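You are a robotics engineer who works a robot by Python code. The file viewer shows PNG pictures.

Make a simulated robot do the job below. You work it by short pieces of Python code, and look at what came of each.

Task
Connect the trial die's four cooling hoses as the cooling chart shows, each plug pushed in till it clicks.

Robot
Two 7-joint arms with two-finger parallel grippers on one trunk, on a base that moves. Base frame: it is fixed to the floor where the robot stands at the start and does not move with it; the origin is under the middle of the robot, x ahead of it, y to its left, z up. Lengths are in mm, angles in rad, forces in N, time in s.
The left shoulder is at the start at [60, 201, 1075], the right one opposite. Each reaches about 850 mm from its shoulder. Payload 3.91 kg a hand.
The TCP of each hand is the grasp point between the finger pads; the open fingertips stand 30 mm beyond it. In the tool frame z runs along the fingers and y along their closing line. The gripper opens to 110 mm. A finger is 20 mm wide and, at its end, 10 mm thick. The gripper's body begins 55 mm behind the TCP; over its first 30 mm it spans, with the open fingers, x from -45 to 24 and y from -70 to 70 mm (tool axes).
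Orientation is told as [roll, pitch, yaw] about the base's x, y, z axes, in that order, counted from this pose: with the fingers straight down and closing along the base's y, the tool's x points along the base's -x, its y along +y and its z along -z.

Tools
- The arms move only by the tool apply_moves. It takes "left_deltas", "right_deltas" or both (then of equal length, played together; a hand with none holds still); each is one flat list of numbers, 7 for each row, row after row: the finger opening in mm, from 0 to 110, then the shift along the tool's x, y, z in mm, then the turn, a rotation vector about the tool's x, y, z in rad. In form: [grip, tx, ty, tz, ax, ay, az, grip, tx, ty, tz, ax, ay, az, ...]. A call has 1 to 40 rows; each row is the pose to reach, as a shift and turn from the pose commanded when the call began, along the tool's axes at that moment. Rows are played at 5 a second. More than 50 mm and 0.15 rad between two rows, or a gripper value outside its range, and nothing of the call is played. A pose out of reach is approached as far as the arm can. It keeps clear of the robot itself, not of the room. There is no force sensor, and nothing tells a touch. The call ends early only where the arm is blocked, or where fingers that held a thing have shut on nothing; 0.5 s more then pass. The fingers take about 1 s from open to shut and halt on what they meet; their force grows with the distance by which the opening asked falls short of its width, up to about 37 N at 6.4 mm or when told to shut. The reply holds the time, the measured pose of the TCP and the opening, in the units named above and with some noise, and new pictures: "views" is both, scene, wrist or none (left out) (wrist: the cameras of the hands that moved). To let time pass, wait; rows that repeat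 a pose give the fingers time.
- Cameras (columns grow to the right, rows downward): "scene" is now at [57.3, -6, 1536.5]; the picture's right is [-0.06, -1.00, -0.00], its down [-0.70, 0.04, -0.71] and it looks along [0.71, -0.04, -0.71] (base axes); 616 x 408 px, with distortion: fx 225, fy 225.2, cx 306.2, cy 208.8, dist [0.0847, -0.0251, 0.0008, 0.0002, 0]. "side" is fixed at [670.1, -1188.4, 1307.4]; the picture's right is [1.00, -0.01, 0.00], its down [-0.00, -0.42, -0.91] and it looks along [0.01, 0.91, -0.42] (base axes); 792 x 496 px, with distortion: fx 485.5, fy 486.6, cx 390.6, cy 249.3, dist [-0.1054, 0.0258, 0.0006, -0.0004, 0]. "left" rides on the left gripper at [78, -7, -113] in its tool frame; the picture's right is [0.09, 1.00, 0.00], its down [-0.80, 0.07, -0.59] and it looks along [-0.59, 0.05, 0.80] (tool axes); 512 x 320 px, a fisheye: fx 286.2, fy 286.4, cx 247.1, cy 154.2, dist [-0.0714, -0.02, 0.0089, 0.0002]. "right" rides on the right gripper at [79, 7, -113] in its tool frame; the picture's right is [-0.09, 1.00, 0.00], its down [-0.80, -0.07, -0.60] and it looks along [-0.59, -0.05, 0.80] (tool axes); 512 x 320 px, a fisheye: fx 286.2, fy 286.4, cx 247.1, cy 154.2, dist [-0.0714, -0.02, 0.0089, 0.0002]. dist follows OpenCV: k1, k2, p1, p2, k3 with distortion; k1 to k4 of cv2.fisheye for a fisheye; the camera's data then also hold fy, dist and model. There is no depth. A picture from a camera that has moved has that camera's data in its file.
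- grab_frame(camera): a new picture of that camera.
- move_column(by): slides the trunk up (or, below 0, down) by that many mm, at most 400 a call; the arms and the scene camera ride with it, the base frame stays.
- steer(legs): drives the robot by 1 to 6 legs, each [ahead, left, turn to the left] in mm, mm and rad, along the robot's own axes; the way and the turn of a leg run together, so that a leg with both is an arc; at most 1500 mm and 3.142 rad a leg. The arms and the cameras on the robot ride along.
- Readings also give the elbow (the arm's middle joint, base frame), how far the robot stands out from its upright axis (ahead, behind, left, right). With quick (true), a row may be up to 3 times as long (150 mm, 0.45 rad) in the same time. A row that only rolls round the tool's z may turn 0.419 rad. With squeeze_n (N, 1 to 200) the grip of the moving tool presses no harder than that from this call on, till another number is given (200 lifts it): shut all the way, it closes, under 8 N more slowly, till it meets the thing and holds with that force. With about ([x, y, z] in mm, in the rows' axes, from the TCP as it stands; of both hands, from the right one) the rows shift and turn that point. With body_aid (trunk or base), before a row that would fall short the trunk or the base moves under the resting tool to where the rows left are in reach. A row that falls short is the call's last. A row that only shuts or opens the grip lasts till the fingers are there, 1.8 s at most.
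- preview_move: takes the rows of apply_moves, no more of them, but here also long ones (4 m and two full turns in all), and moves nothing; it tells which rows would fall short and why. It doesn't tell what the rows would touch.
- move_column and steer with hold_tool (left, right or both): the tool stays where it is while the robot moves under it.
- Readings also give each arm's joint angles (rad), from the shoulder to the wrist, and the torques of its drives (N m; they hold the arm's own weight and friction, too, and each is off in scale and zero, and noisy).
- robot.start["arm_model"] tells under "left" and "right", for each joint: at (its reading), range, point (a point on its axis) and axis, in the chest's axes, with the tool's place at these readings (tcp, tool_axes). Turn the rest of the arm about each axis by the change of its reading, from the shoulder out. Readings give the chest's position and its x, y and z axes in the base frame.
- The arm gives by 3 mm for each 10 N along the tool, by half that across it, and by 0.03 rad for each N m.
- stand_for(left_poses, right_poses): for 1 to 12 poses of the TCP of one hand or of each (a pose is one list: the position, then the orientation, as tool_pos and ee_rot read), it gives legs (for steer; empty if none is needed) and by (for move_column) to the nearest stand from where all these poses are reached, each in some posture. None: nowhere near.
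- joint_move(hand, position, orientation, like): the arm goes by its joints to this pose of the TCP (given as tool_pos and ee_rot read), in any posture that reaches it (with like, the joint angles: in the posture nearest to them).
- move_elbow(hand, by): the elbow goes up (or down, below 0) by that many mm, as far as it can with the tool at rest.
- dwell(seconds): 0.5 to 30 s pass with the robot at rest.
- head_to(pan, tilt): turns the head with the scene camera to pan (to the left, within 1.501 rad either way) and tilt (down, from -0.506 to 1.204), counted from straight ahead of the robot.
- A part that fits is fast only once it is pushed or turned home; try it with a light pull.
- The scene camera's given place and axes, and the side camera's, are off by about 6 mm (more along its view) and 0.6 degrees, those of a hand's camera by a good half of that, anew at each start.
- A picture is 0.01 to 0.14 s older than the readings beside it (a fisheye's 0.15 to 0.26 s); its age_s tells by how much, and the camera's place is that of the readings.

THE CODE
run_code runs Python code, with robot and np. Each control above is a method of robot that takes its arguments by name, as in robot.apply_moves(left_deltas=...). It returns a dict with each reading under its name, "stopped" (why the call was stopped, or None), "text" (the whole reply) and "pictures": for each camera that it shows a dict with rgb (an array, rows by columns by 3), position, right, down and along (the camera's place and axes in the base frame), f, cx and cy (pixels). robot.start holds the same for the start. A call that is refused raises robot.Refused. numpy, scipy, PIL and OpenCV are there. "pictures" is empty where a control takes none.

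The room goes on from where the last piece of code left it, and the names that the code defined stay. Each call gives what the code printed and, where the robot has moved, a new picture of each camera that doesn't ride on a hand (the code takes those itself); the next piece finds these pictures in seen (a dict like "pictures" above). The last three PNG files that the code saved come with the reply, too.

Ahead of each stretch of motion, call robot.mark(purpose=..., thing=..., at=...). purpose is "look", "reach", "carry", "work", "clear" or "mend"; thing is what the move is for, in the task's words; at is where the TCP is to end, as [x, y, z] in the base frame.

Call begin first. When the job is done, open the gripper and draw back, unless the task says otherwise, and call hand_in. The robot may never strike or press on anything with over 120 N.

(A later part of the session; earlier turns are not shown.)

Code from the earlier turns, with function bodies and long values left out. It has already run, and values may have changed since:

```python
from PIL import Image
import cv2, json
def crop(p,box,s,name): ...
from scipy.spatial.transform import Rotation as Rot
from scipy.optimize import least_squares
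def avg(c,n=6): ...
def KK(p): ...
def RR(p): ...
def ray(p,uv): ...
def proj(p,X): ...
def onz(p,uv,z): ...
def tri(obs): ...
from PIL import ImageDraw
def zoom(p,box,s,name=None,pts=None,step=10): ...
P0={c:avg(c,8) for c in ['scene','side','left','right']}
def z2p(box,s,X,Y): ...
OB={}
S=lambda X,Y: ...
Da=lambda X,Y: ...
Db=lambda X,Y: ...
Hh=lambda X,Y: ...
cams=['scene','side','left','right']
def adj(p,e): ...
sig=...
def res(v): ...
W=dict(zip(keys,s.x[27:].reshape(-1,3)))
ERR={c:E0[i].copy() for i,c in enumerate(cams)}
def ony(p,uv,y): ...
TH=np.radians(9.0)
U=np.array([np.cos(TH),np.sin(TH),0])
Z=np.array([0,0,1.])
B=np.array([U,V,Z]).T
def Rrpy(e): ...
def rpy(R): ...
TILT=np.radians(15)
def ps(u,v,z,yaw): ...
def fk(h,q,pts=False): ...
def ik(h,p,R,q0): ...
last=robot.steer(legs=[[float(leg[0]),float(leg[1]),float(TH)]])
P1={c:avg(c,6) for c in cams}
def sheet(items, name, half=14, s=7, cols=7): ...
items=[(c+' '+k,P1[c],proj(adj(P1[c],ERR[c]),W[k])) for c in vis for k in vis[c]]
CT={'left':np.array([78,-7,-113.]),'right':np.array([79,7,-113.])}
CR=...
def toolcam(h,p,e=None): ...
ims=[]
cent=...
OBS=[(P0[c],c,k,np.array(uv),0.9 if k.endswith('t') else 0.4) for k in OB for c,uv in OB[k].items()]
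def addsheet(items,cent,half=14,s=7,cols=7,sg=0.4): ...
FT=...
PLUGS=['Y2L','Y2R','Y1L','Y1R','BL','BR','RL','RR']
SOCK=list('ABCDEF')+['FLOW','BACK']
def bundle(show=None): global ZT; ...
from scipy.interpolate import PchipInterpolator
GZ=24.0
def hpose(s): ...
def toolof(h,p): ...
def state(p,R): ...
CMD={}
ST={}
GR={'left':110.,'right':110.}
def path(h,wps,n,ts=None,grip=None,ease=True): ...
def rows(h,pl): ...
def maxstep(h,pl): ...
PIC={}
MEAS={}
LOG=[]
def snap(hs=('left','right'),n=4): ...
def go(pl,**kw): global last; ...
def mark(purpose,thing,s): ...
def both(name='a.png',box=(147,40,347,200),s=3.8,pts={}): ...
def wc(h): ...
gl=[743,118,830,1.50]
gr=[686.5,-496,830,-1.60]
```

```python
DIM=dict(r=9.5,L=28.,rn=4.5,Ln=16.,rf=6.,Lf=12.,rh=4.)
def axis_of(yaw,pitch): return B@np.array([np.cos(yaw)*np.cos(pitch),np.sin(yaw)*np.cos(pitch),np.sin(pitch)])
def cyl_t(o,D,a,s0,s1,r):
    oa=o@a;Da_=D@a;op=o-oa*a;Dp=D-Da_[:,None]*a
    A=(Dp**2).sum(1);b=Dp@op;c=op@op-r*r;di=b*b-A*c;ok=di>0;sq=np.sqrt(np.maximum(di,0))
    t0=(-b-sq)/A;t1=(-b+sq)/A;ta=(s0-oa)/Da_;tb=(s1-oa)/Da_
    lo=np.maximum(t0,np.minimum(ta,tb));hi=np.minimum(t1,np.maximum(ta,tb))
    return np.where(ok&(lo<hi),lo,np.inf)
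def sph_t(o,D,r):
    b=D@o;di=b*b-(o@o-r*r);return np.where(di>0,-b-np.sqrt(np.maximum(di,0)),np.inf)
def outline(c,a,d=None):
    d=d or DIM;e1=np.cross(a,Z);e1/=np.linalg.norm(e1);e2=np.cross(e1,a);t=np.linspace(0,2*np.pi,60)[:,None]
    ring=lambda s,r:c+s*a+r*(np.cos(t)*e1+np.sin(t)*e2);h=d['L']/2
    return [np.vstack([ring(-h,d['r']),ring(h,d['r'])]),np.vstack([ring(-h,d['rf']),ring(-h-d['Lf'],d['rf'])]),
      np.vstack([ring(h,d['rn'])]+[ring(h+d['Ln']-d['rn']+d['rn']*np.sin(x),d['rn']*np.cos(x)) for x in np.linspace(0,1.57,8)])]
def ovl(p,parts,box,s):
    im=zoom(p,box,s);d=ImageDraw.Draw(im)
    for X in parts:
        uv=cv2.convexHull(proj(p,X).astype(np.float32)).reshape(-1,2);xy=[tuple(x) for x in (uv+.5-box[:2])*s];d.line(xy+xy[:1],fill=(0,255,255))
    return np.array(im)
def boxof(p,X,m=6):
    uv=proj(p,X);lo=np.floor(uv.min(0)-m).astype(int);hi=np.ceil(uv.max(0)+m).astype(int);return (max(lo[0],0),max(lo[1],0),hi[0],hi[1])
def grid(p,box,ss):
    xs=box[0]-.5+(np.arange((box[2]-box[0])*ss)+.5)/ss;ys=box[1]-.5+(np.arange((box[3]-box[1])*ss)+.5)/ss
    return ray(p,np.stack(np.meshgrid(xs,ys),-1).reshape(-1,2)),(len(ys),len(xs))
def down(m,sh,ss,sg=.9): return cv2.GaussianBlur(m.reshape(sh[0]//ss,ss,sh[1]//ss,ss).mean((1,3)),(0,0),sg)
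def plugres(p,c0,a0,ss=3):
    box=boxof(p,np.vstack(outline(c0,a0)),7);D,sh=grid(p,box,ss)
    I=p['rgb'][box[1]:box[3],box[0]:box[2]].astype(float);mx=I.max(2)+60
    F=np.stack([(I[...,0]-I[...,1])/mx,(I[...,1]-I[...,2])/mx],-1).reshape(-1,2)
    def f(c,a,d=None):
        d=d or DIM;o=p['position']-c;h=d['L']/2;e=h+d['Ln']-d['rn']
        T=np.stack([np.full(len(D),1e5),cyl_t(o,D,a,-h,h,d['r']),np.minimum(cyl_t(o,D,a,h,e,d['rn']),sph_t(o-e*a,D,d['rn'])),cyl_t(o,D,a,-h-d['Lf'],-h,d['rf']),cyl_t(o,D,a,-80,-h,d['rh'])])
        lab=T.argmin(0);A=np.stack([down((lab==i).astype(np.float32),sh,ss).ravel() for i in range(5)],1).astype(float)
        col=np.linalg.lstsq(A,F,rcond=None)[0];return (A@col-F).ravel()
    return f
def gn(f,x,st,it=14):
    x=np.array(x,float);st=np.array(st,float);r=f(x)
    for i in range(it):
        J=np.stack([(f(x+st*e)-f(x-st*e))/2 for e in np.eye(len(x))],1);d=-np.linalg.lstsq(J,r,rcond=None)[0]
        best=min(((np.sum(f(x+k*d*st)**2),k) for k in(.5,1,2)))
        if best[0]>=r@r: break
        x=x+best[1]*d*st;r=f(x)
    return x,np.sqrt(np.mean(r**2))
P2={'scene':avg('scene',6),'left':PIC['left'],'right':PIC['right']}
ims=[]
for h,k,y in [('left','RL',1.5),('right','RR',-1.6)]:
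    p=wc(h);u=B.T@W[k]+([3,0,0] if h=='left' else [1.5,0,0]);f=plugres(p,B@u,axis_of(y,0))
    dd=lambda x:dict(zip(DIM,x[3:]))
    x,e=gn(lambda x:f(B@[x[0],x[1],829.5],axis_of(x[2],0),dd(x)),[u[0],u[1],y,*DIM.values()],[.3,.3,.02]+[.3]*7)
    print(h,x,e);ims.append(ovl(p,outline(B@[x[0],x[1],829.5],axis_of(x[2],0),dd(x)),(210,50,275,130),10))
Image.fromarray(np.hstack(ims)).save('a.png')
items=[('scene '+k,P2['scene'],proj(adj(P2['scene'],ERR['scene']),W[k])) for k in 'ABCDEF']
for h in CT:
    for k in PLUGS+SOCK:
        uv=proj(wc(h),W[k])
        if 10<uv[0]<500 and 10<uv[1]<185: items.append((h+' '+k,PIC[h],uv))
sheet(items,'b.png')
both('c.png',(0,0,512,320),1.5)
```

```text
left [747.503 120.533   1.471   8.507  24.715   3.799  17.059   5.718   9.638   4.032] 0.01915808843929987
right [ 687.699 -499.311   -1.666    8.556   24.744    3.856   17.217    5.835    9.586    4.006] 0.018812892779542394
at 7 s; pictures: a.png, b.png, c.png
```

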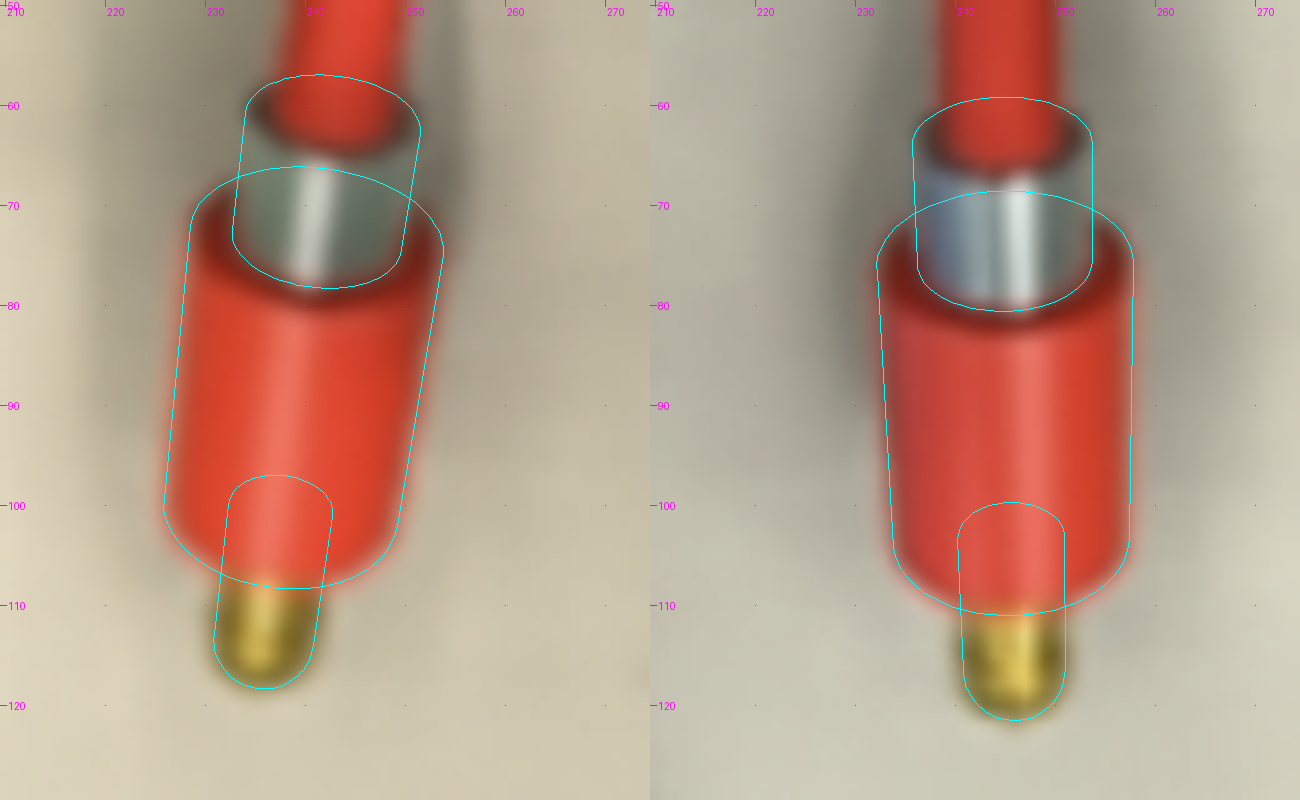

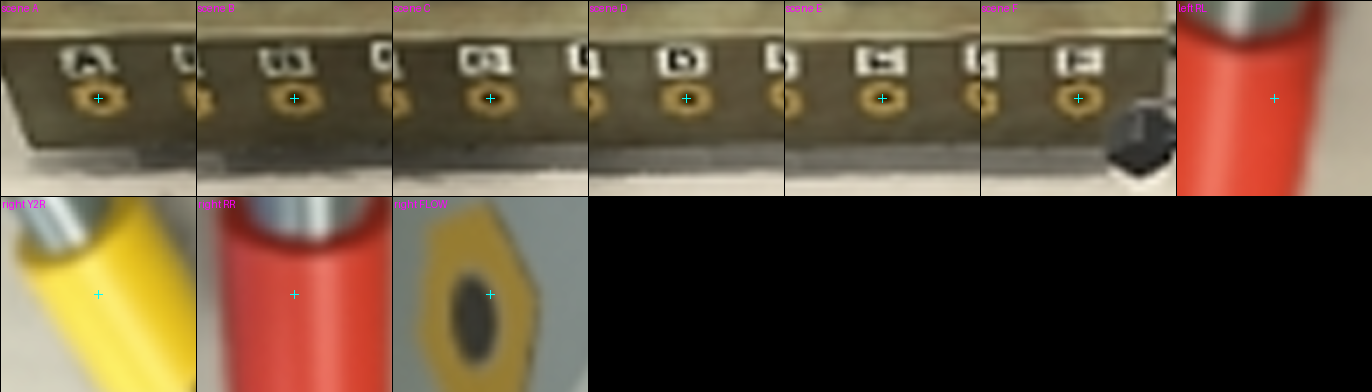

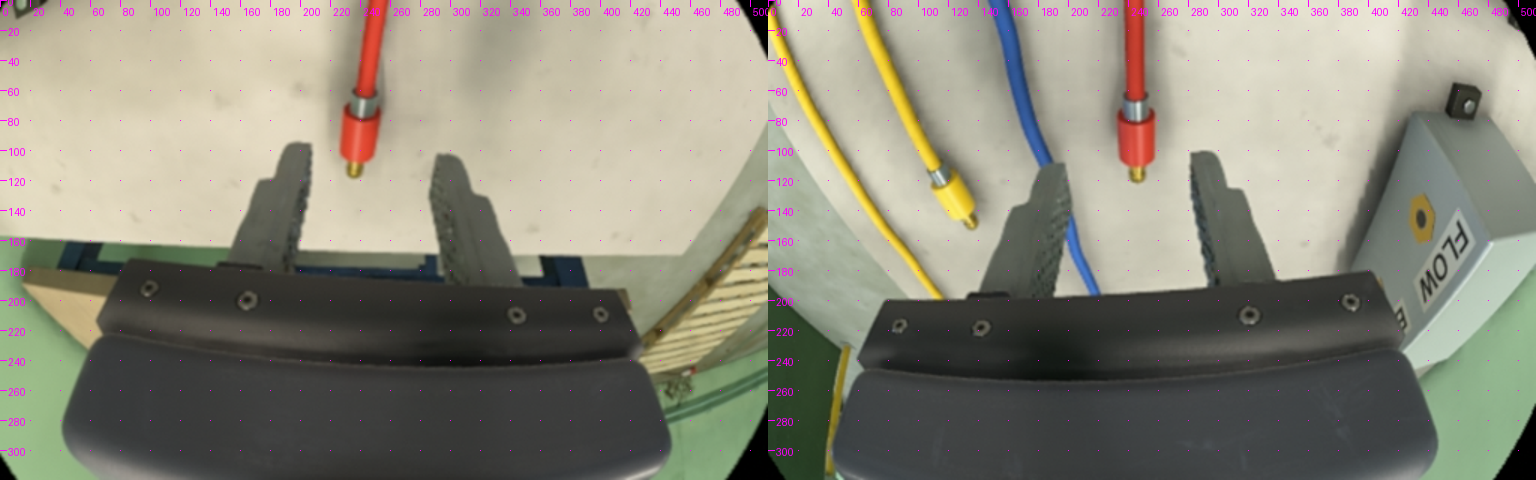

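```python
addsheet(items,[(98,99),(294,99),(491,99),(686,99),(883,99),(1080,98),None,None,None,(474,318)])
OBS.append((PIC['left'],'left','RL',proj(wc('left'),B@[747.5,120.53,829.5]),.3))
OBS.append((PIC['right'],'right','RR',proj(wc('right'),B@[687.7,-499.31,829.5]),.3))
DIM.update(r=8.53,L=24.73,rn=3.83,Ln=17.1,rf=5.77,Lf=9.6,rh=4.0)
def fitplug(p,u,yaw,z=None,pitch=0.):
    f=plugres(p,B@u,axis_of(yaw,pitch));z=u[2] if z is None else z
    x,e=gn(lambda x:f(B@[x[0],x[1],z],axis_of(x[2],pitch)),[u[0],u[1],yaw],[.3,.3,.02]);return np.array([x[0],x[1],z,x[2]]),e
x,e=fitplug(wc('right'),B.T@W['Y2R'],-1.5);print(x,e)
OBS.append((PIC['right'],'right','Y2R',proj(wc('right'),B@x[:3]),.4))
bundle(PLUGS+SOCK+['tFL','tFR','dieBFR'])
for o in OBS:
    e=proj(adj(o[0],ERR[o[1]]),W[o[2]])-o[3]
    if abs(e).max()>1: print(o[1],o[0]['position'],o[2],e)
```

```text
[ 581.833 -522.303  830.123   -1.506] 0.020932409667428514
scene [-0.179 -0.064  0.655  0.516 -0.215 -0.553]
side [ 2.964  1.213  7.743 -0.045 -0.018 -0.007]
left [-0.235  0.356 -0.151 -0.542  0.041 -0.208]
right [ 2.881 -0.746 -0.491  0.085  0.363 -0.167]
cost 55.08933450253149 183 [819.426 864.164 911.711   9.591] [0.753 0.886 1.079]
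Y2L [547.364 -40.576 829.605]
Y2R [ 579.468 -522.833  829.293]
Y1L [ 504.031 -233.683  829.569]
Y1R [ 505.327 -716.905  829.651]
BL [637.402 -54.799 829.441]
BR [ 640.688 -816.906  829.438]
RL [746.043 120.944 829.106]
RR [ 686.964 -498.427  829.471]
A [837.977 -48.081 864.166]
B [ 838.273 -107.698  864.164]
C [ 838.576 -167.329  864.163]
D [ 838.873 -226.937  864.162]
E [ 839.165 -286.544  864.161]
F [ 839.466 -346.173  864.159]
FLOW [ 839.517 -535.196  864.185]
BACK [ 840.925 -617.032  864.159]
tFL [460.744 228.01  818.972]
tFR [ 464.484 -866.409  817.574]
dieBFR [ 842.138 -393.831  819.822]
left [ 297.2    2.8 1252.6] Y2R [0.454 1.146]
left [ 297.2    2.8 1252.6] Y2Lt [-0.07   1.109]
right [ 525.9 -518.4 1276.3] Y2R [-1.129  0.082]
left [732.7 111.9 985.5] RL [1.898 0.062]
right [ 746.8 -263.   987.1] Y2R [-1.374  0.015]
at 7 s; pictures: none, as the robot has not moved
```

```python
def gp(x,back=3.): return np.array([x[0]-back*np.cos(x[3]),x[1]-back*np.sin(x[3]),x[2],x[3],0])
def off(h): return (MEAS[h][:5]-ST[h])
hov={h:wc(h) for h in CT}
PL={'left':fitplug(wc('left'),np.array([747.5,120.5,829.4]),1.47)[0],'right':fitplug(wc('right'),np.array([687.7,-499.3,829.4]),-1.666)[0]}
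T={h:gp(PL[h])-off(h)*[1,1,1,0,0]+[0,0,1.2,0,0] for h in CT};print(T)
mark('reach','red hose plugs',T['left'])
go({h:path(h,[T[h]],5,grip=32) for h in CT})
def two(h):
    u=PL[h];fs=[plugres(p,B@u[:3],axis_of(u[3],0)) for p in (hov[h],wc(h))];o=[]
    for f,p in zip(fs,(hov[h],wc(h))):
        x,e=gn(lambda x:f(B@x[:3],axis_of(x[3],0)),u,[.3,.3,.3,.02]);o.append(B@x[:3]-p['position']);print(h,x,e)
    d=wc(h)['position']-hov[h]['position'];print('  scale',d@d/((o[0]-o[1])@d),'grip point',MEAS[h])
for h in CT: two(h)
both()
```

```text
{'left': array([747.765, 118.797, 832.309,   1.471,   0.   ]), 'right': array([ 688.81 , -494.73 ,  830.832,   -1.666,    0.   ])}
t 8.9 stopped None chest z 1075.5
left cmd [747.765 118.797 832.309   1.471   0.   ] meas-cmd [ 1.162  0.666 -1.505 -0.002 -0.004  0.003] gap 32.3 
   q [0.035, 0.956, -0.504, 1.265, -0.232, 0.778, 1.314] tq [-6.35, -17.68, -0.67, -4.12, -0.22, 0.0, 0.08]
right cmd [ 688.81  -494.73   830.832   -1.666    0.   ] meas-cmd [ 0.591 -1.504  0.676 -0.001 -0.001  0.001] gap 32.7 
   q [-0.099, 0.909, 0.044, 1.604, -0.824, 0.937, 2.41] tq [-4.99, -15.05, 2.52, -3.37, -0.12, 0.26, -0.02]
left [747.388 120.64  829.4     1.471] 0.02042771605769056
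left [748.953 121.301 828.726   1.468] 0.021856967915278653
  scale 1.0224252045542186 grip point [748.927 119.463 830.804   1.469  -0.004   0.003]
right [ 687.61  -498.799  830.04    -1.665] 0.02064574008869365
right [ 689.061 -499.189  830.574   -1.669] 0.019908211226725748
  scale 0.9979237484157759 grip point [ 689.401 -496.234  831.508   -1.667   -0.001    0.001]
at 9 s; pictures: scene, side, a.png
```

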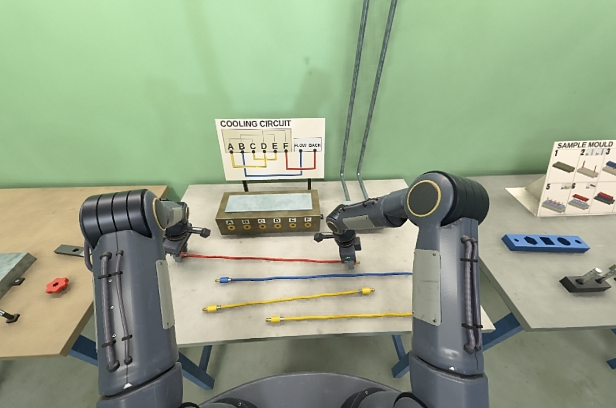

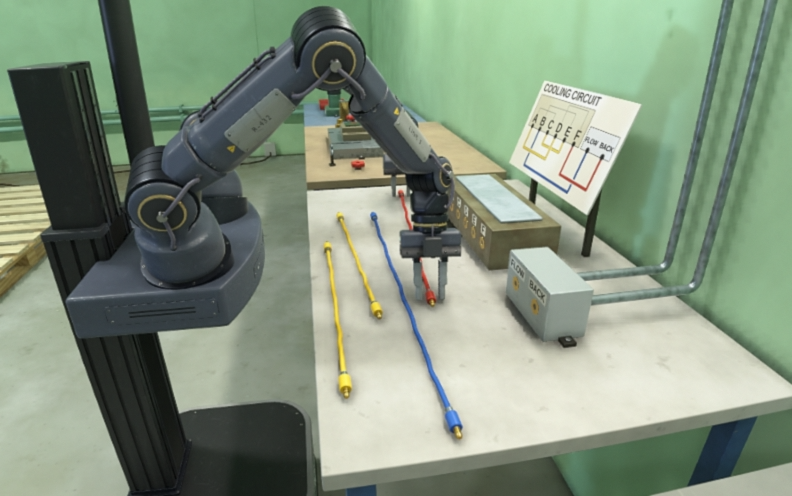

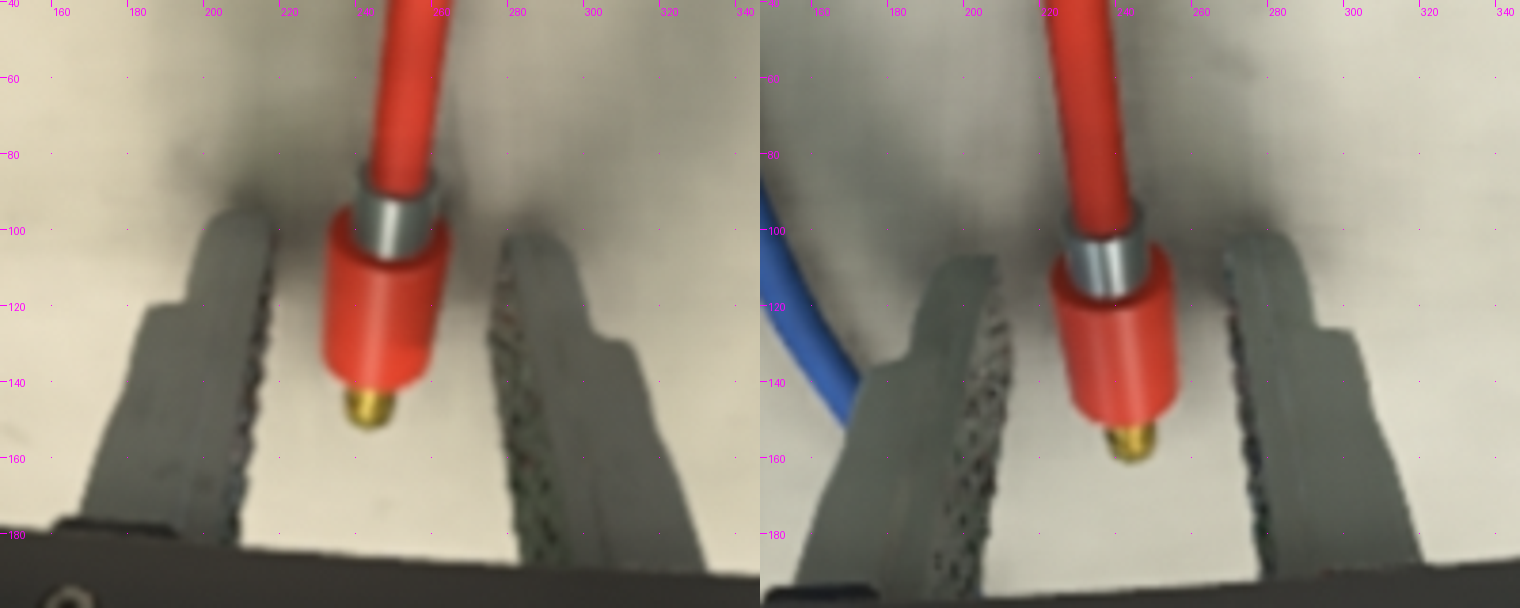

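```python
mark('reach','red hose plugs',T['left'])
T['left']=ST['left']+[0,-1,-1.3,0,0];T['right']=ST['right']+[0,0,-.2,0,0]
go({h:[(22.,T[h]),(0.,T[h]),(0.,T[h])] for h in CT})
HELD={}
def cc(h):
    # hand camera placed by the commanded pose
    p,R=CMD[h];q=dict(PIC[h]);q['position']=p+R@CT[h];q['right'],q['down'],q['along']=(R@CR[h]).T;return adj(q,ERR[h])
def held(h,show=True):
    s=ST[h];p=cc(h);u=gp(s,-3.)[:3];f=plugres(p,B@u,axis_of(s[3],s[4]))
    x,e=gn(lambda x:f(B@x[:3],axis_of(x[3],x[4])),[*u,s[3],s[4]],[.3,.3,.3,.02,.02])
    d=Rot.from_euler('z',-s[3]).apply(x[:3]-s[:3]);a=axis_of(x[3],x[4]);tip=x[:3]+B.T@a*(DIM['L']/2+DIM['Ln'])
    print(h,'plug in grip: ahead,left,up',d,'dyaw,dpitch',x[3:]-s[3:],'tip',tip,'e',round(e,4));HELD[h]=x
    return outline(B@x[:3],a)
Image.fromarray(np.hstack([ovl(cc(h),held(h),(200,75,290,175),8) for h in CT])).save('a.png')
```

```text
t 9.9 stopped None chest z 1075.5
left cmd [747.765 117.797 831.009   1.471   0.   ] meas-cmd [ 0.896 -0.568 -1.271 -0.004 -0.006  0.003] gap 16.4 
   q [0.033, 0.958, -0.504, 1.265, -0.232, 0.778, 1.318] tq [-6.19, -17.24, -0.43, -4.36, -0.13, 0.11, 0.03]
right cmd [ 688.81  -494.73   830.632   -1.666    0.   ] meas-cmd [-0.42  -0.693 -0.867 -0.003  0.     0.001] gap 16.1 
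   q [-0.101, 0.911, 0.042, 1.602, -0.824, 0.937, 2.412] tq [-5.56, -14.65, 2.51, -3.59, -0.11, 0.17, -0.06]
left plug in grip: ahead,left,up [ 4.095  0.547 -2.578] dyaw,dpitch [-0.003  0.025] tip [750.651 151.226 829.18 ] e 0.0255
right plug in grip: ahead,left,up [ 4.297 -0.379 -1.866] dyaw,dpitch [-0.009  0.025] tip [ 684.984 -528.271  829.489] e 0.026
at 10 s; pictures: scene, side, a.png
```

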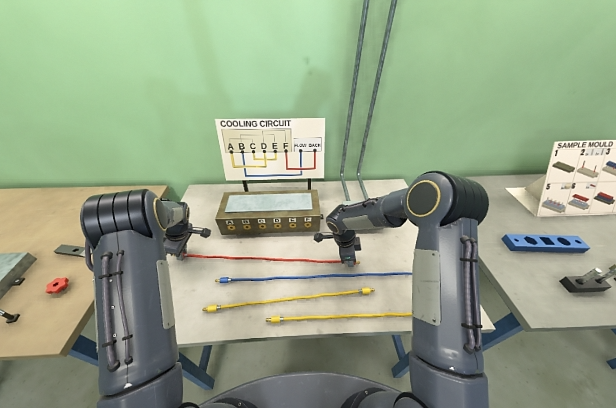

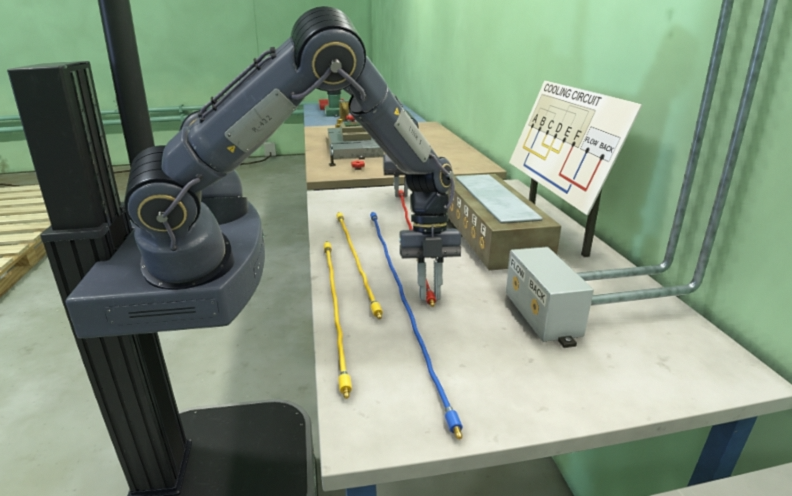

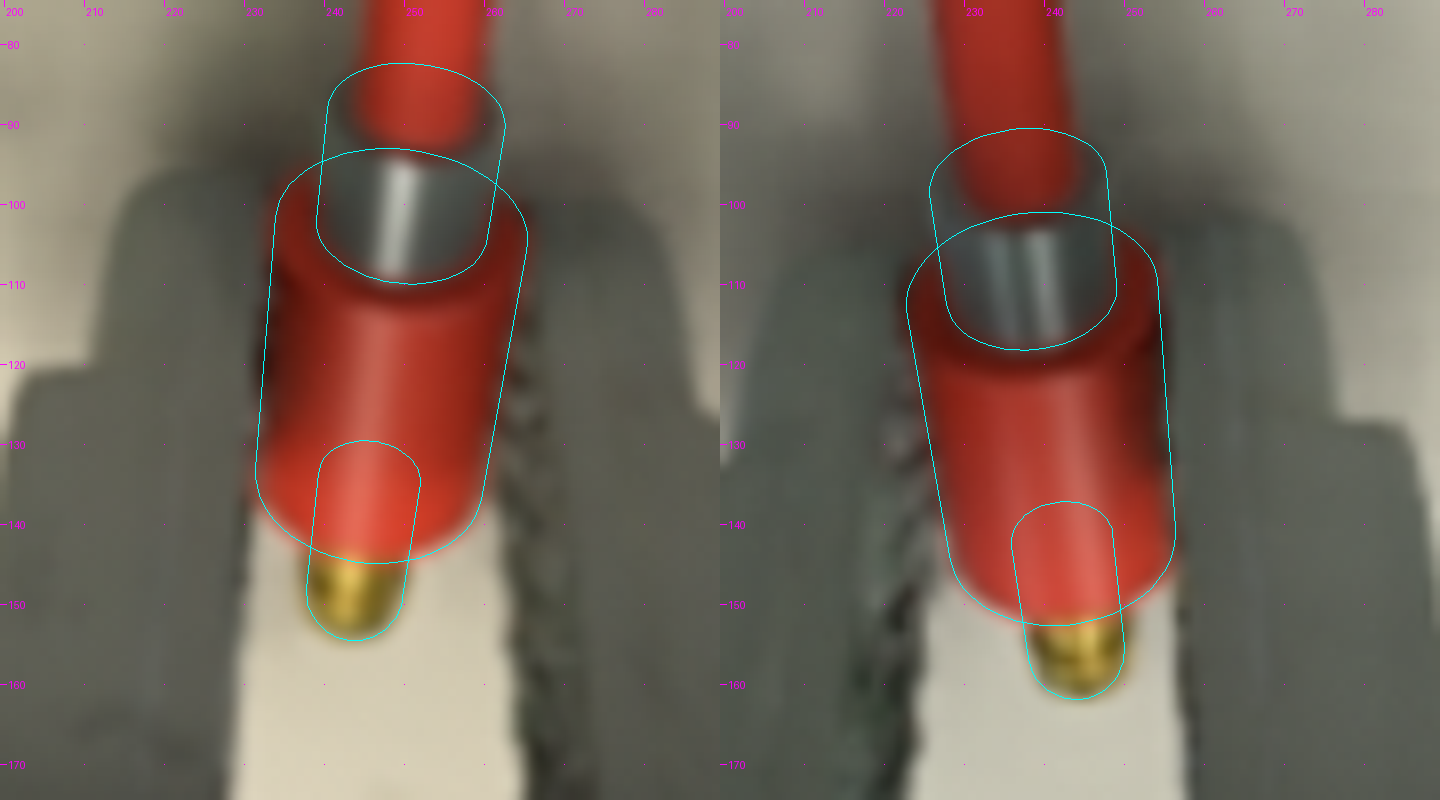

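```python
SK={k:B.T@W[k] for k in SOCK};YS=.004
eL=[784,SK['F'][1],866.5,YS];eR=[785,SK['BACK'][1]+1,865.5,YS]
mark('carry','red hose to F and BACK',eL)
ts=[.16,.55,.88,1]
go({'left':path('left',[[748,100,872,1.28],[765,-135,895,.55],[776,-325,875,.06],eL],22,ts),
    'right':path('right',[[694,-493,872,-1.47],[750,-555,895,-.62],[777,-611,875,-.06],eR],22,ts)})
for h in CT: held(h)
both(pts={'left':proj(cc('left'),W['F']),'right':proj(cc('right'),W['BACK'])})
```

```text
Traceback (most recent call last):
  File "code18", line 5, in <module>
    go({'left':path('left',[[748,100,872,1.28],[765,-135,895,.55],[776,-325,875,.06],eL],22,ts),
    ~~^^^^^^^^^^^^^^^^^^^^^^^^^^^^^^^^^^^^^^^^^^^^^^^^^^^^^^^^^^^^^^^^^^^^^^^^^^^^^^^^^^^^^^^^^^
  File "code13", line 38, in go
    m=maxstep(h,pl[h]);assert m[0]<50 and m[1]<.15,(h,m)
                              ^^^^^^^^^^^^^^^^^^^^
AssertionError: ('left', (np.float64(51.762820436942846), 0.14319966172774068))
at 10 s; pictures: none, as the robot has not moved
```

```python
go({'left':path('left',[[748,100,872,1.28],[765,-135,895,.55],[776,-325,875,.06],eL],26,ts),
    'right':path('right',[[694,-493,872,-1.47],[750,-555,895,-.62],[777,-611,875,-.06],eR],26,ts)})
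for h in CT: held(h)
both(pts={'left':proj(cc('left'),W['F']),'right':proj(cc('right'),W['BACK'])})
```

```text
t 16.2 stopped None chest z 1074.5
left cmd [ 784.    -346.173  866.5      0.004    0.   ] meas-cmd [ 0.834  0.003 -0.043  0.002 -0.002  0.002] gap 16.4 
   q [-0.504, 1.133, -0.094, 1.196, -0.492, 0.791, 0.773] tq [-5.76, -18.48, 1.58, -4.68, -0.06, -0.14, 0.02]
right cmd [ 785.    -616.032  865.5      0.004    0.   ] meas-cmd [-0.905  0.024 -0.098 -0.004 -0.002  0.005] gap 16.1 
   q [0.497, 0.836, 0.478, 1.435, -0.939, 0.792, 0.372] tq [-5.17, -16.51, 4.7, -3.81, -0.03, -0.25, -0.1]
left plug in grip: ahead,left,up [ 5.686  0.703 -3.177] dyaw,dpitch [0.    0.089] tip [ 819.03  -345.323  865.953] e 0.0429
right plug in grip: ahead,left,up [ 6.932 -0.598 -3.793] dyaw,dpitch [-0.008  0.074] tip [ 821.319 -616.72   863.88 ] e 0.0405
at 16 s; pictures: scene, side, a.png
```

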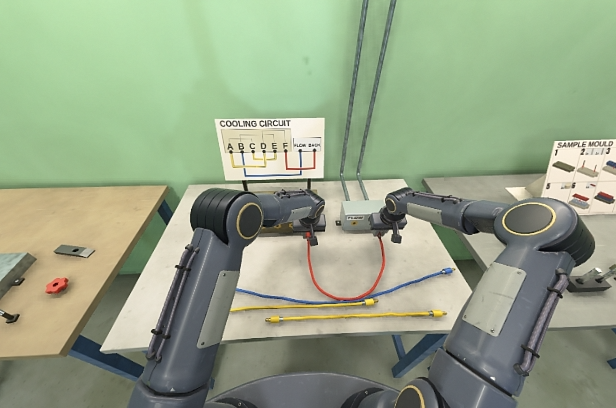

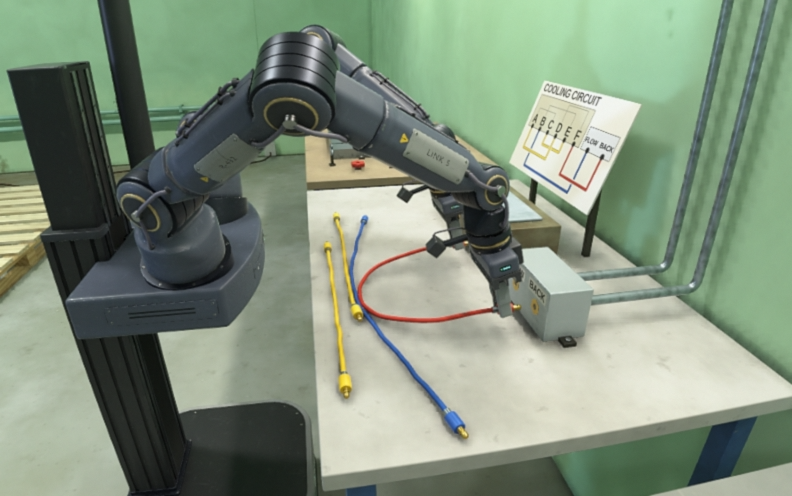

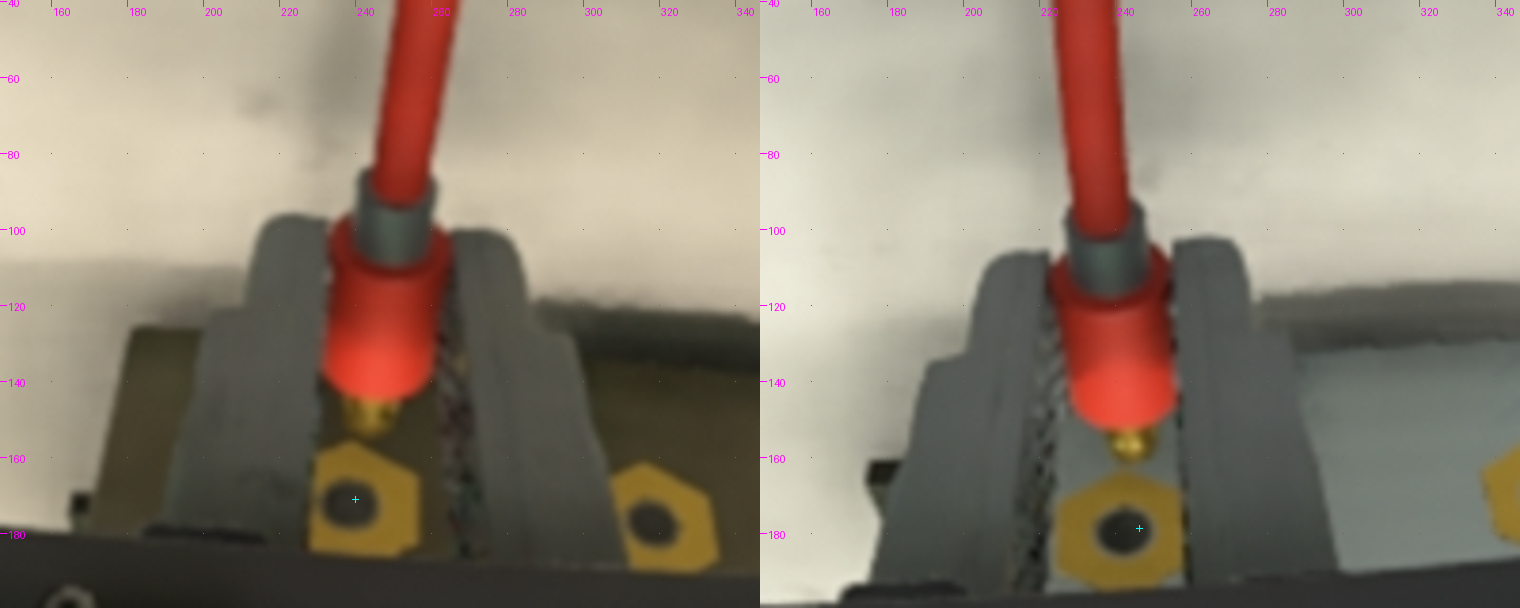

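```python
def onu(p,uv,u):
    d=ray(p,uv);return B.T@(p['position']+d*(u-p['position']@U)/(d@U))
def hole(p,uv0,r0=6.5):
    I=p['rgb'].astype(np.float32);g=I[...,0]-I[...,2];c=np.array(uv0,float)
    for it in range(3):
        pts=[]
        for t in np.linspace(0,2*np.pi,48,endpoint=False):
            rr=np.arange(0,r0+6,.1);xy=c+rr[:,None]*[np.cos(t),np.sin(t)]
            v=cv2.remap(g,xy[None,:,0].astype(np.float32),xy[None,:,1].astype(np.float32),cv2.INTER_LINEAR)[0]
            if v.max()-v[:20].mean()<60: continue
            pts.append(xy[np.argmax(v>(v.max()+v[:20].mean())/2)])
        e=cv2.fitEllipse(np.float32(pts));c=np.array(e[0])
    return c,np.array(e[1]),len(pts)
for h,k,uv in [('left','F',(238.5,172)),('left','E',(318,177)),('right','BACK',(242,179))]:
    c,ax,n=hole(PIC[h],uv);X=onu(cc(h),c,SK[k][0]);print(k,c,ax,n,'on u',X,'dia',ax.max()/286*np.linalg.norm(B@X-cc(h)['position']),'on z',B.T@onz(cc(h),c,865))
for h,uvs in [('left',[(188,125.5),(300,131.5),(340,135)]),('right',[(295,131.5),(340,129.5)])]:
    for uv in uvs: print(h,'foot',B.T@onz(cc(h),uv,820.5))
both('a.png',(160,110,380,205),3.5)
Image.fromarray(np.vstack([zoom(PIC[h],(160,110,380,205),6.5) for h in CT])).save('a.png')
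sdn=avg('side',8);Qd=adj(sdn,ERR['side'])
zoom(sdn,(485,280,555,330),16,'b.png',pts=proj(Qd,[W['BACK'],B@[818.5,-616.4,864]]))
```

```text
F [238.682 172.457] [13.305 15.665] 41 on u [ 839.466 -347.029  865.55 ] dia 11.024863881441542 on z [ 840.27  -346.996  865.   ]
E [318.459 177.467] [11.669 14.742] 39 on u [ 839.165 -288.537  865.529] dia 10.89025009762418 on z [ 839.937 -288.233  865.   ]
BACK [242.377 179.689] [13.765 16.788] 48 on u [ 840.925 -619.871  864.96 ] dia 11.900994959145548 on z [ 840.865 -619.867  865.   ]
left foot [ 843.476 -390.372  820.5  ]
left foot [ 839.926 -298.361  820.5  ]
left foot [ 839.233 -262.484  820.5  ]
right foot [ 842.667 -576.558  820.5  ]
right foot [ 843.231 -537.778  820.5  ]
at 16 s; pictures: a.png, b.png
```

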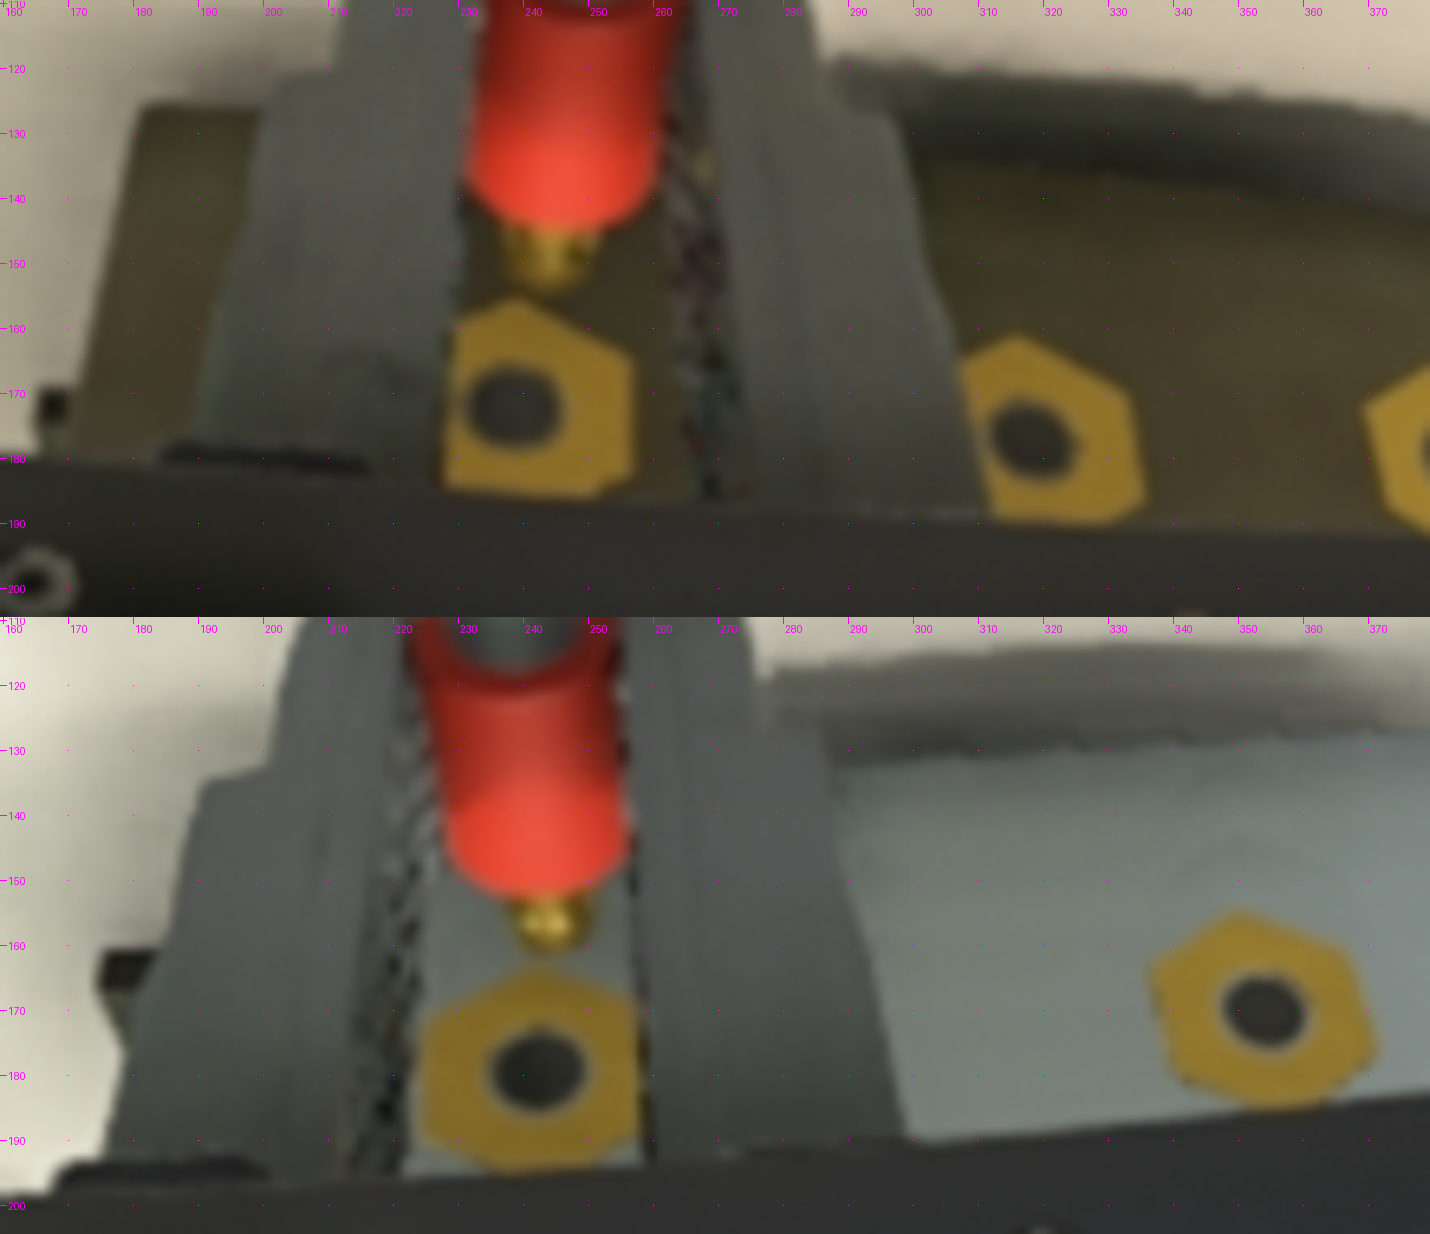

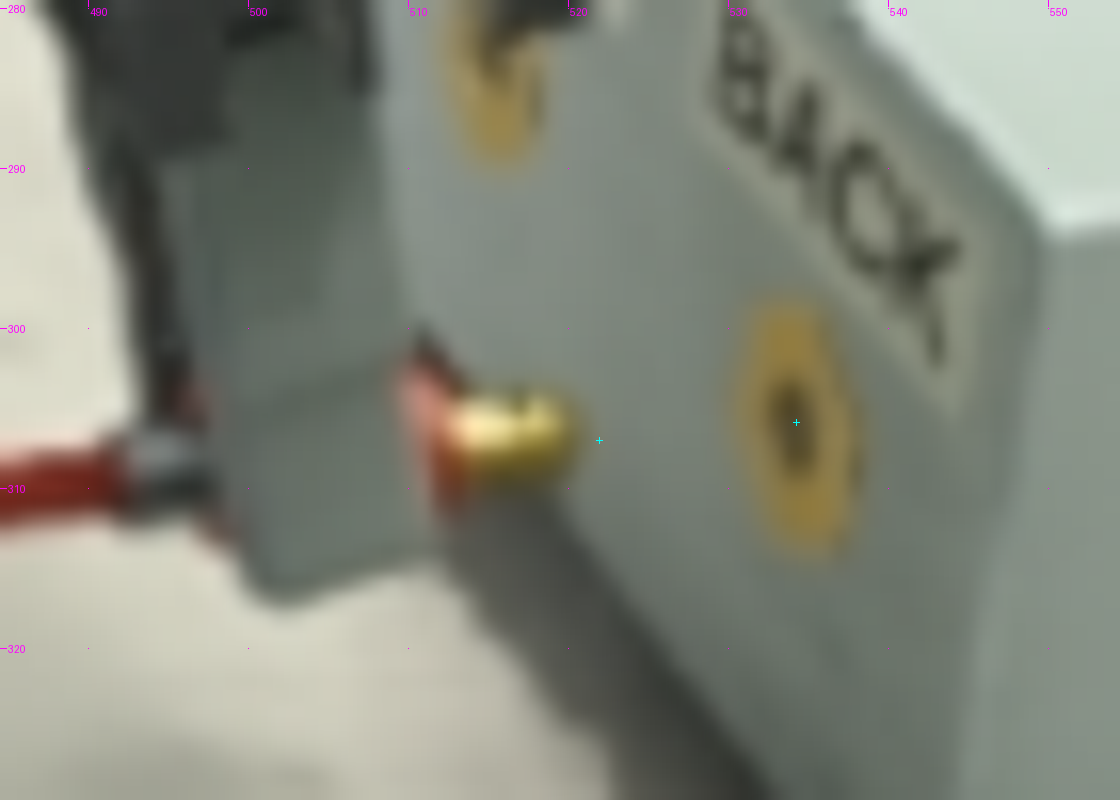

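```python
T={'left':ST['left']+[21,-1.4,-.7,0,0],'right':ST['right']+[20,-3.5,0,0,0]}
mark('carry','red hose to F and BACK',T['left'])
prev={h:cc(h) for h in CT}
go({h:path(h,[T[h]],3) for h in CT})
both(box=(200,90,290,190),s=8,pts={'left':proj(cc('left'),[B@[842.7,-346.9,863.3],B@[839.5,-347,865.5]]),'right':proj(cc('right'),[B@[842.5,-619.9,863.9],B@[840.9,-619.9,865]])})
sdn=avg('side',8);zoom(sdn,(485,280,555,330),16,'b.png')
```

```text
t 17.4 stopped None chest z 1074.5
left cmd [ 805.    -347.573  865.8      0.004    0.   ] meas-cmd [-0.87   0.241 -1.115  0.002 -0.001  0.002] gap 16.4 
   q [-0.478, 1.178, -0.082, 1.096, -0.482, 0.834, 0.731] tq [-5.97, -19.51, 1.36, -5.13, -0.17, -0.08, -0.03]
right cmd [ 805.    -619.532  865.5      0.004    0.   ] meas-cmd [-0.316  0.037 -0.599 -0.004 -0.001  0.006] gap 16.1 
   q [0.483, 0.881, 0.482, 1.342, -0.922, 0.831, 0.328] tq [-5.94, -17.12, 4.46, -3.68, -0.12, -0.34, 0.0]
at 17 s; pictures: scene, side, a.png, b.png
```

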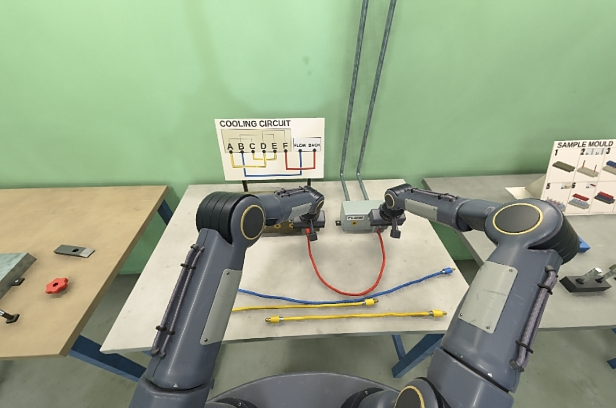

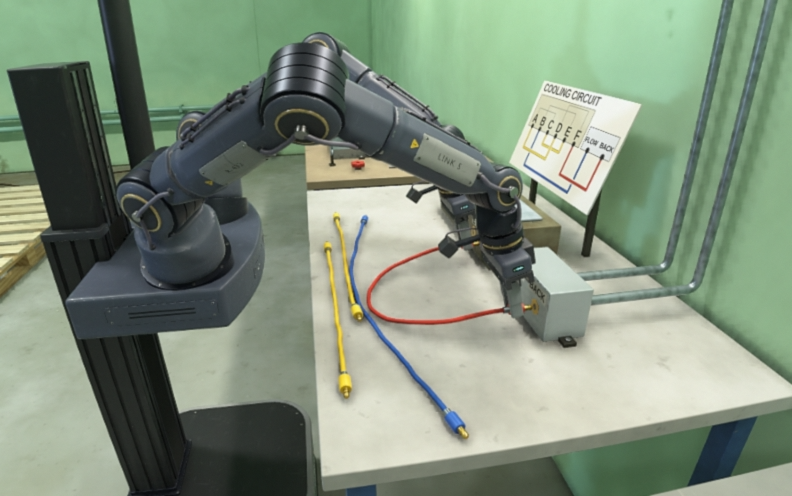

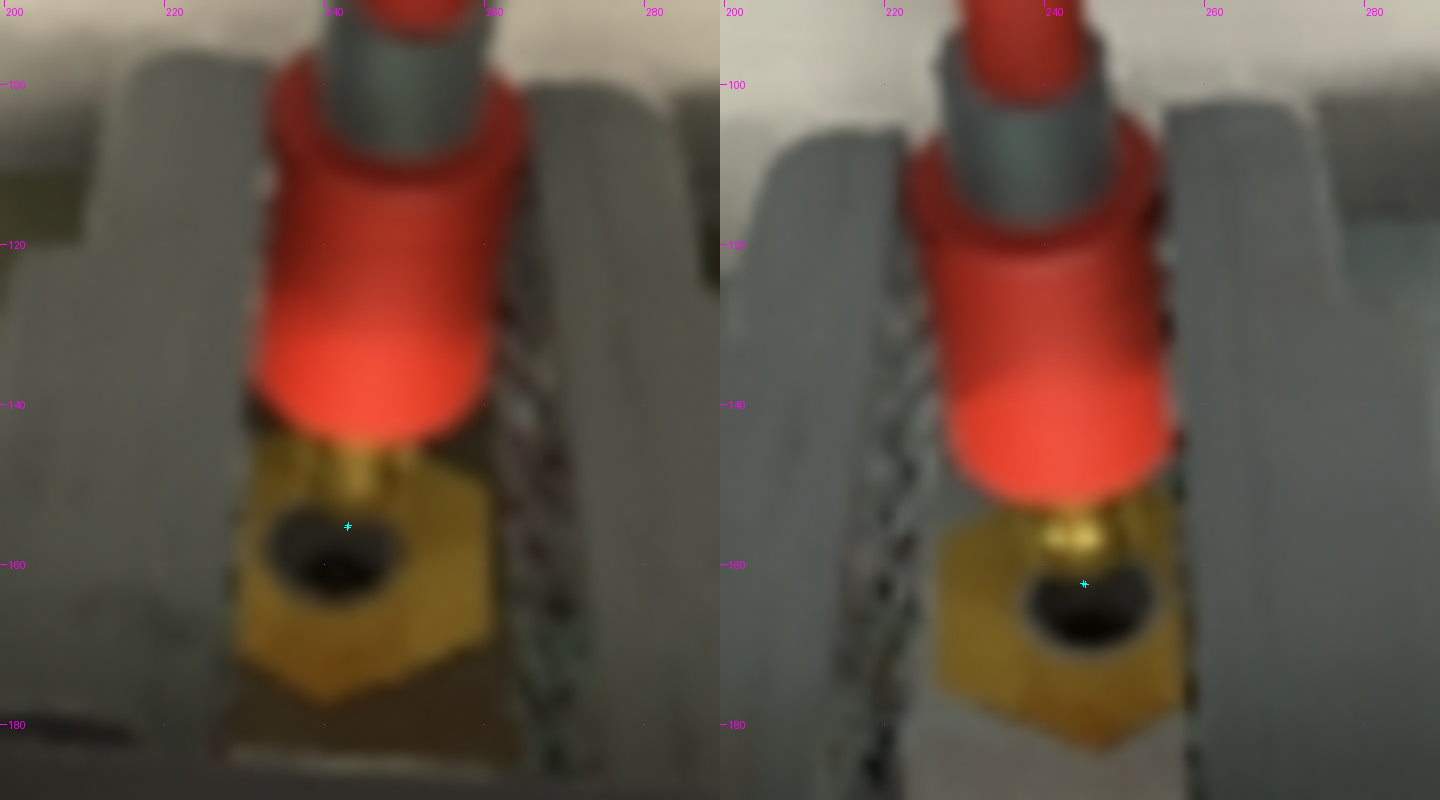

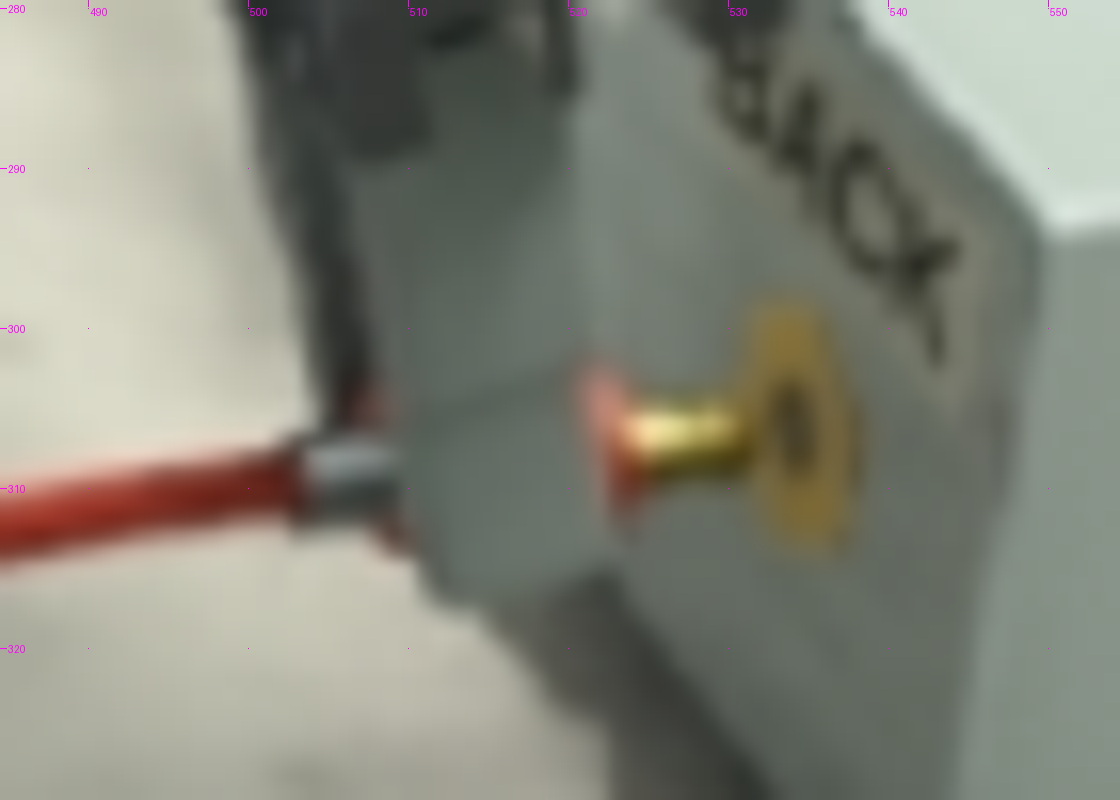

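```python
def force(h,rd,ref):
    q=np.array(rd[h+'_joint angles']);p,R,PP,AX=fk(h,q,True);g=p+GZ*R[:,2]
    J=np.cross(AX,g-PP);dt=np.array(rd[h+'_joint torques'])-np.array(ref[h+'_joint torques']);w=1/np.array([.4,.6,.3,.3,.1,.1,.1])
    return np.linalg.lstsq(J*w[:,None],dt*w,rcond=None)[0]
ref=last
A1={'left':ST['left']+[3,-1,1.2,0,0],'right':ST['right']+[3,.7,.8,0,0]}
mark('work','red plugs into F and BACK',A1['left']+[22,0,0,0,0])
go({h:[(0.,A1[h]+[d,d*YS,0,0,0]) for d in (0,5,10,15,19,22)] for h in CT})
for h in CT: print(h,'force',force(h,last,ref))
both(box=(200,90,290,190),s=8)
sdn=avg('side',8);zoom(sdn,(485,280,555,330),16,'b.png')
```

```text
t 19.1 stopped None chest z 1074.3
left cmd [ 830.    -348.485  867.       0.004    0.   ] meas-cmd [-5.72   1.519 -0.148 -0.002 -0.015  0.002] gap 16.4 
   q [-0.445, 1.243, -0.059, 0.942, -0.463, 0.922, 0.661] tq [-5.29, -21.42, 0.46, -8.43, -1.02, -2.42, -0.01]
right cmd [ 830.    -618.744  866.3      0.004    0.   ] meas-cmd [-5.086 -2.379  0.858 -0.007 -0.013  0.003] gap 16.1 
   q [0.449, 0.948, 0.483, 1.208, -0.901, 0.901, 0.279] tq [-8.39, -17.32, 6.47, -6.49, -0.36, -2.7, -0.03]
left force [ 0.012 -0.003 -0.002]
right force [ 0.011  0.001 -0.001]
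at 19 s; pictures: scene, side, a.png, b.png
```

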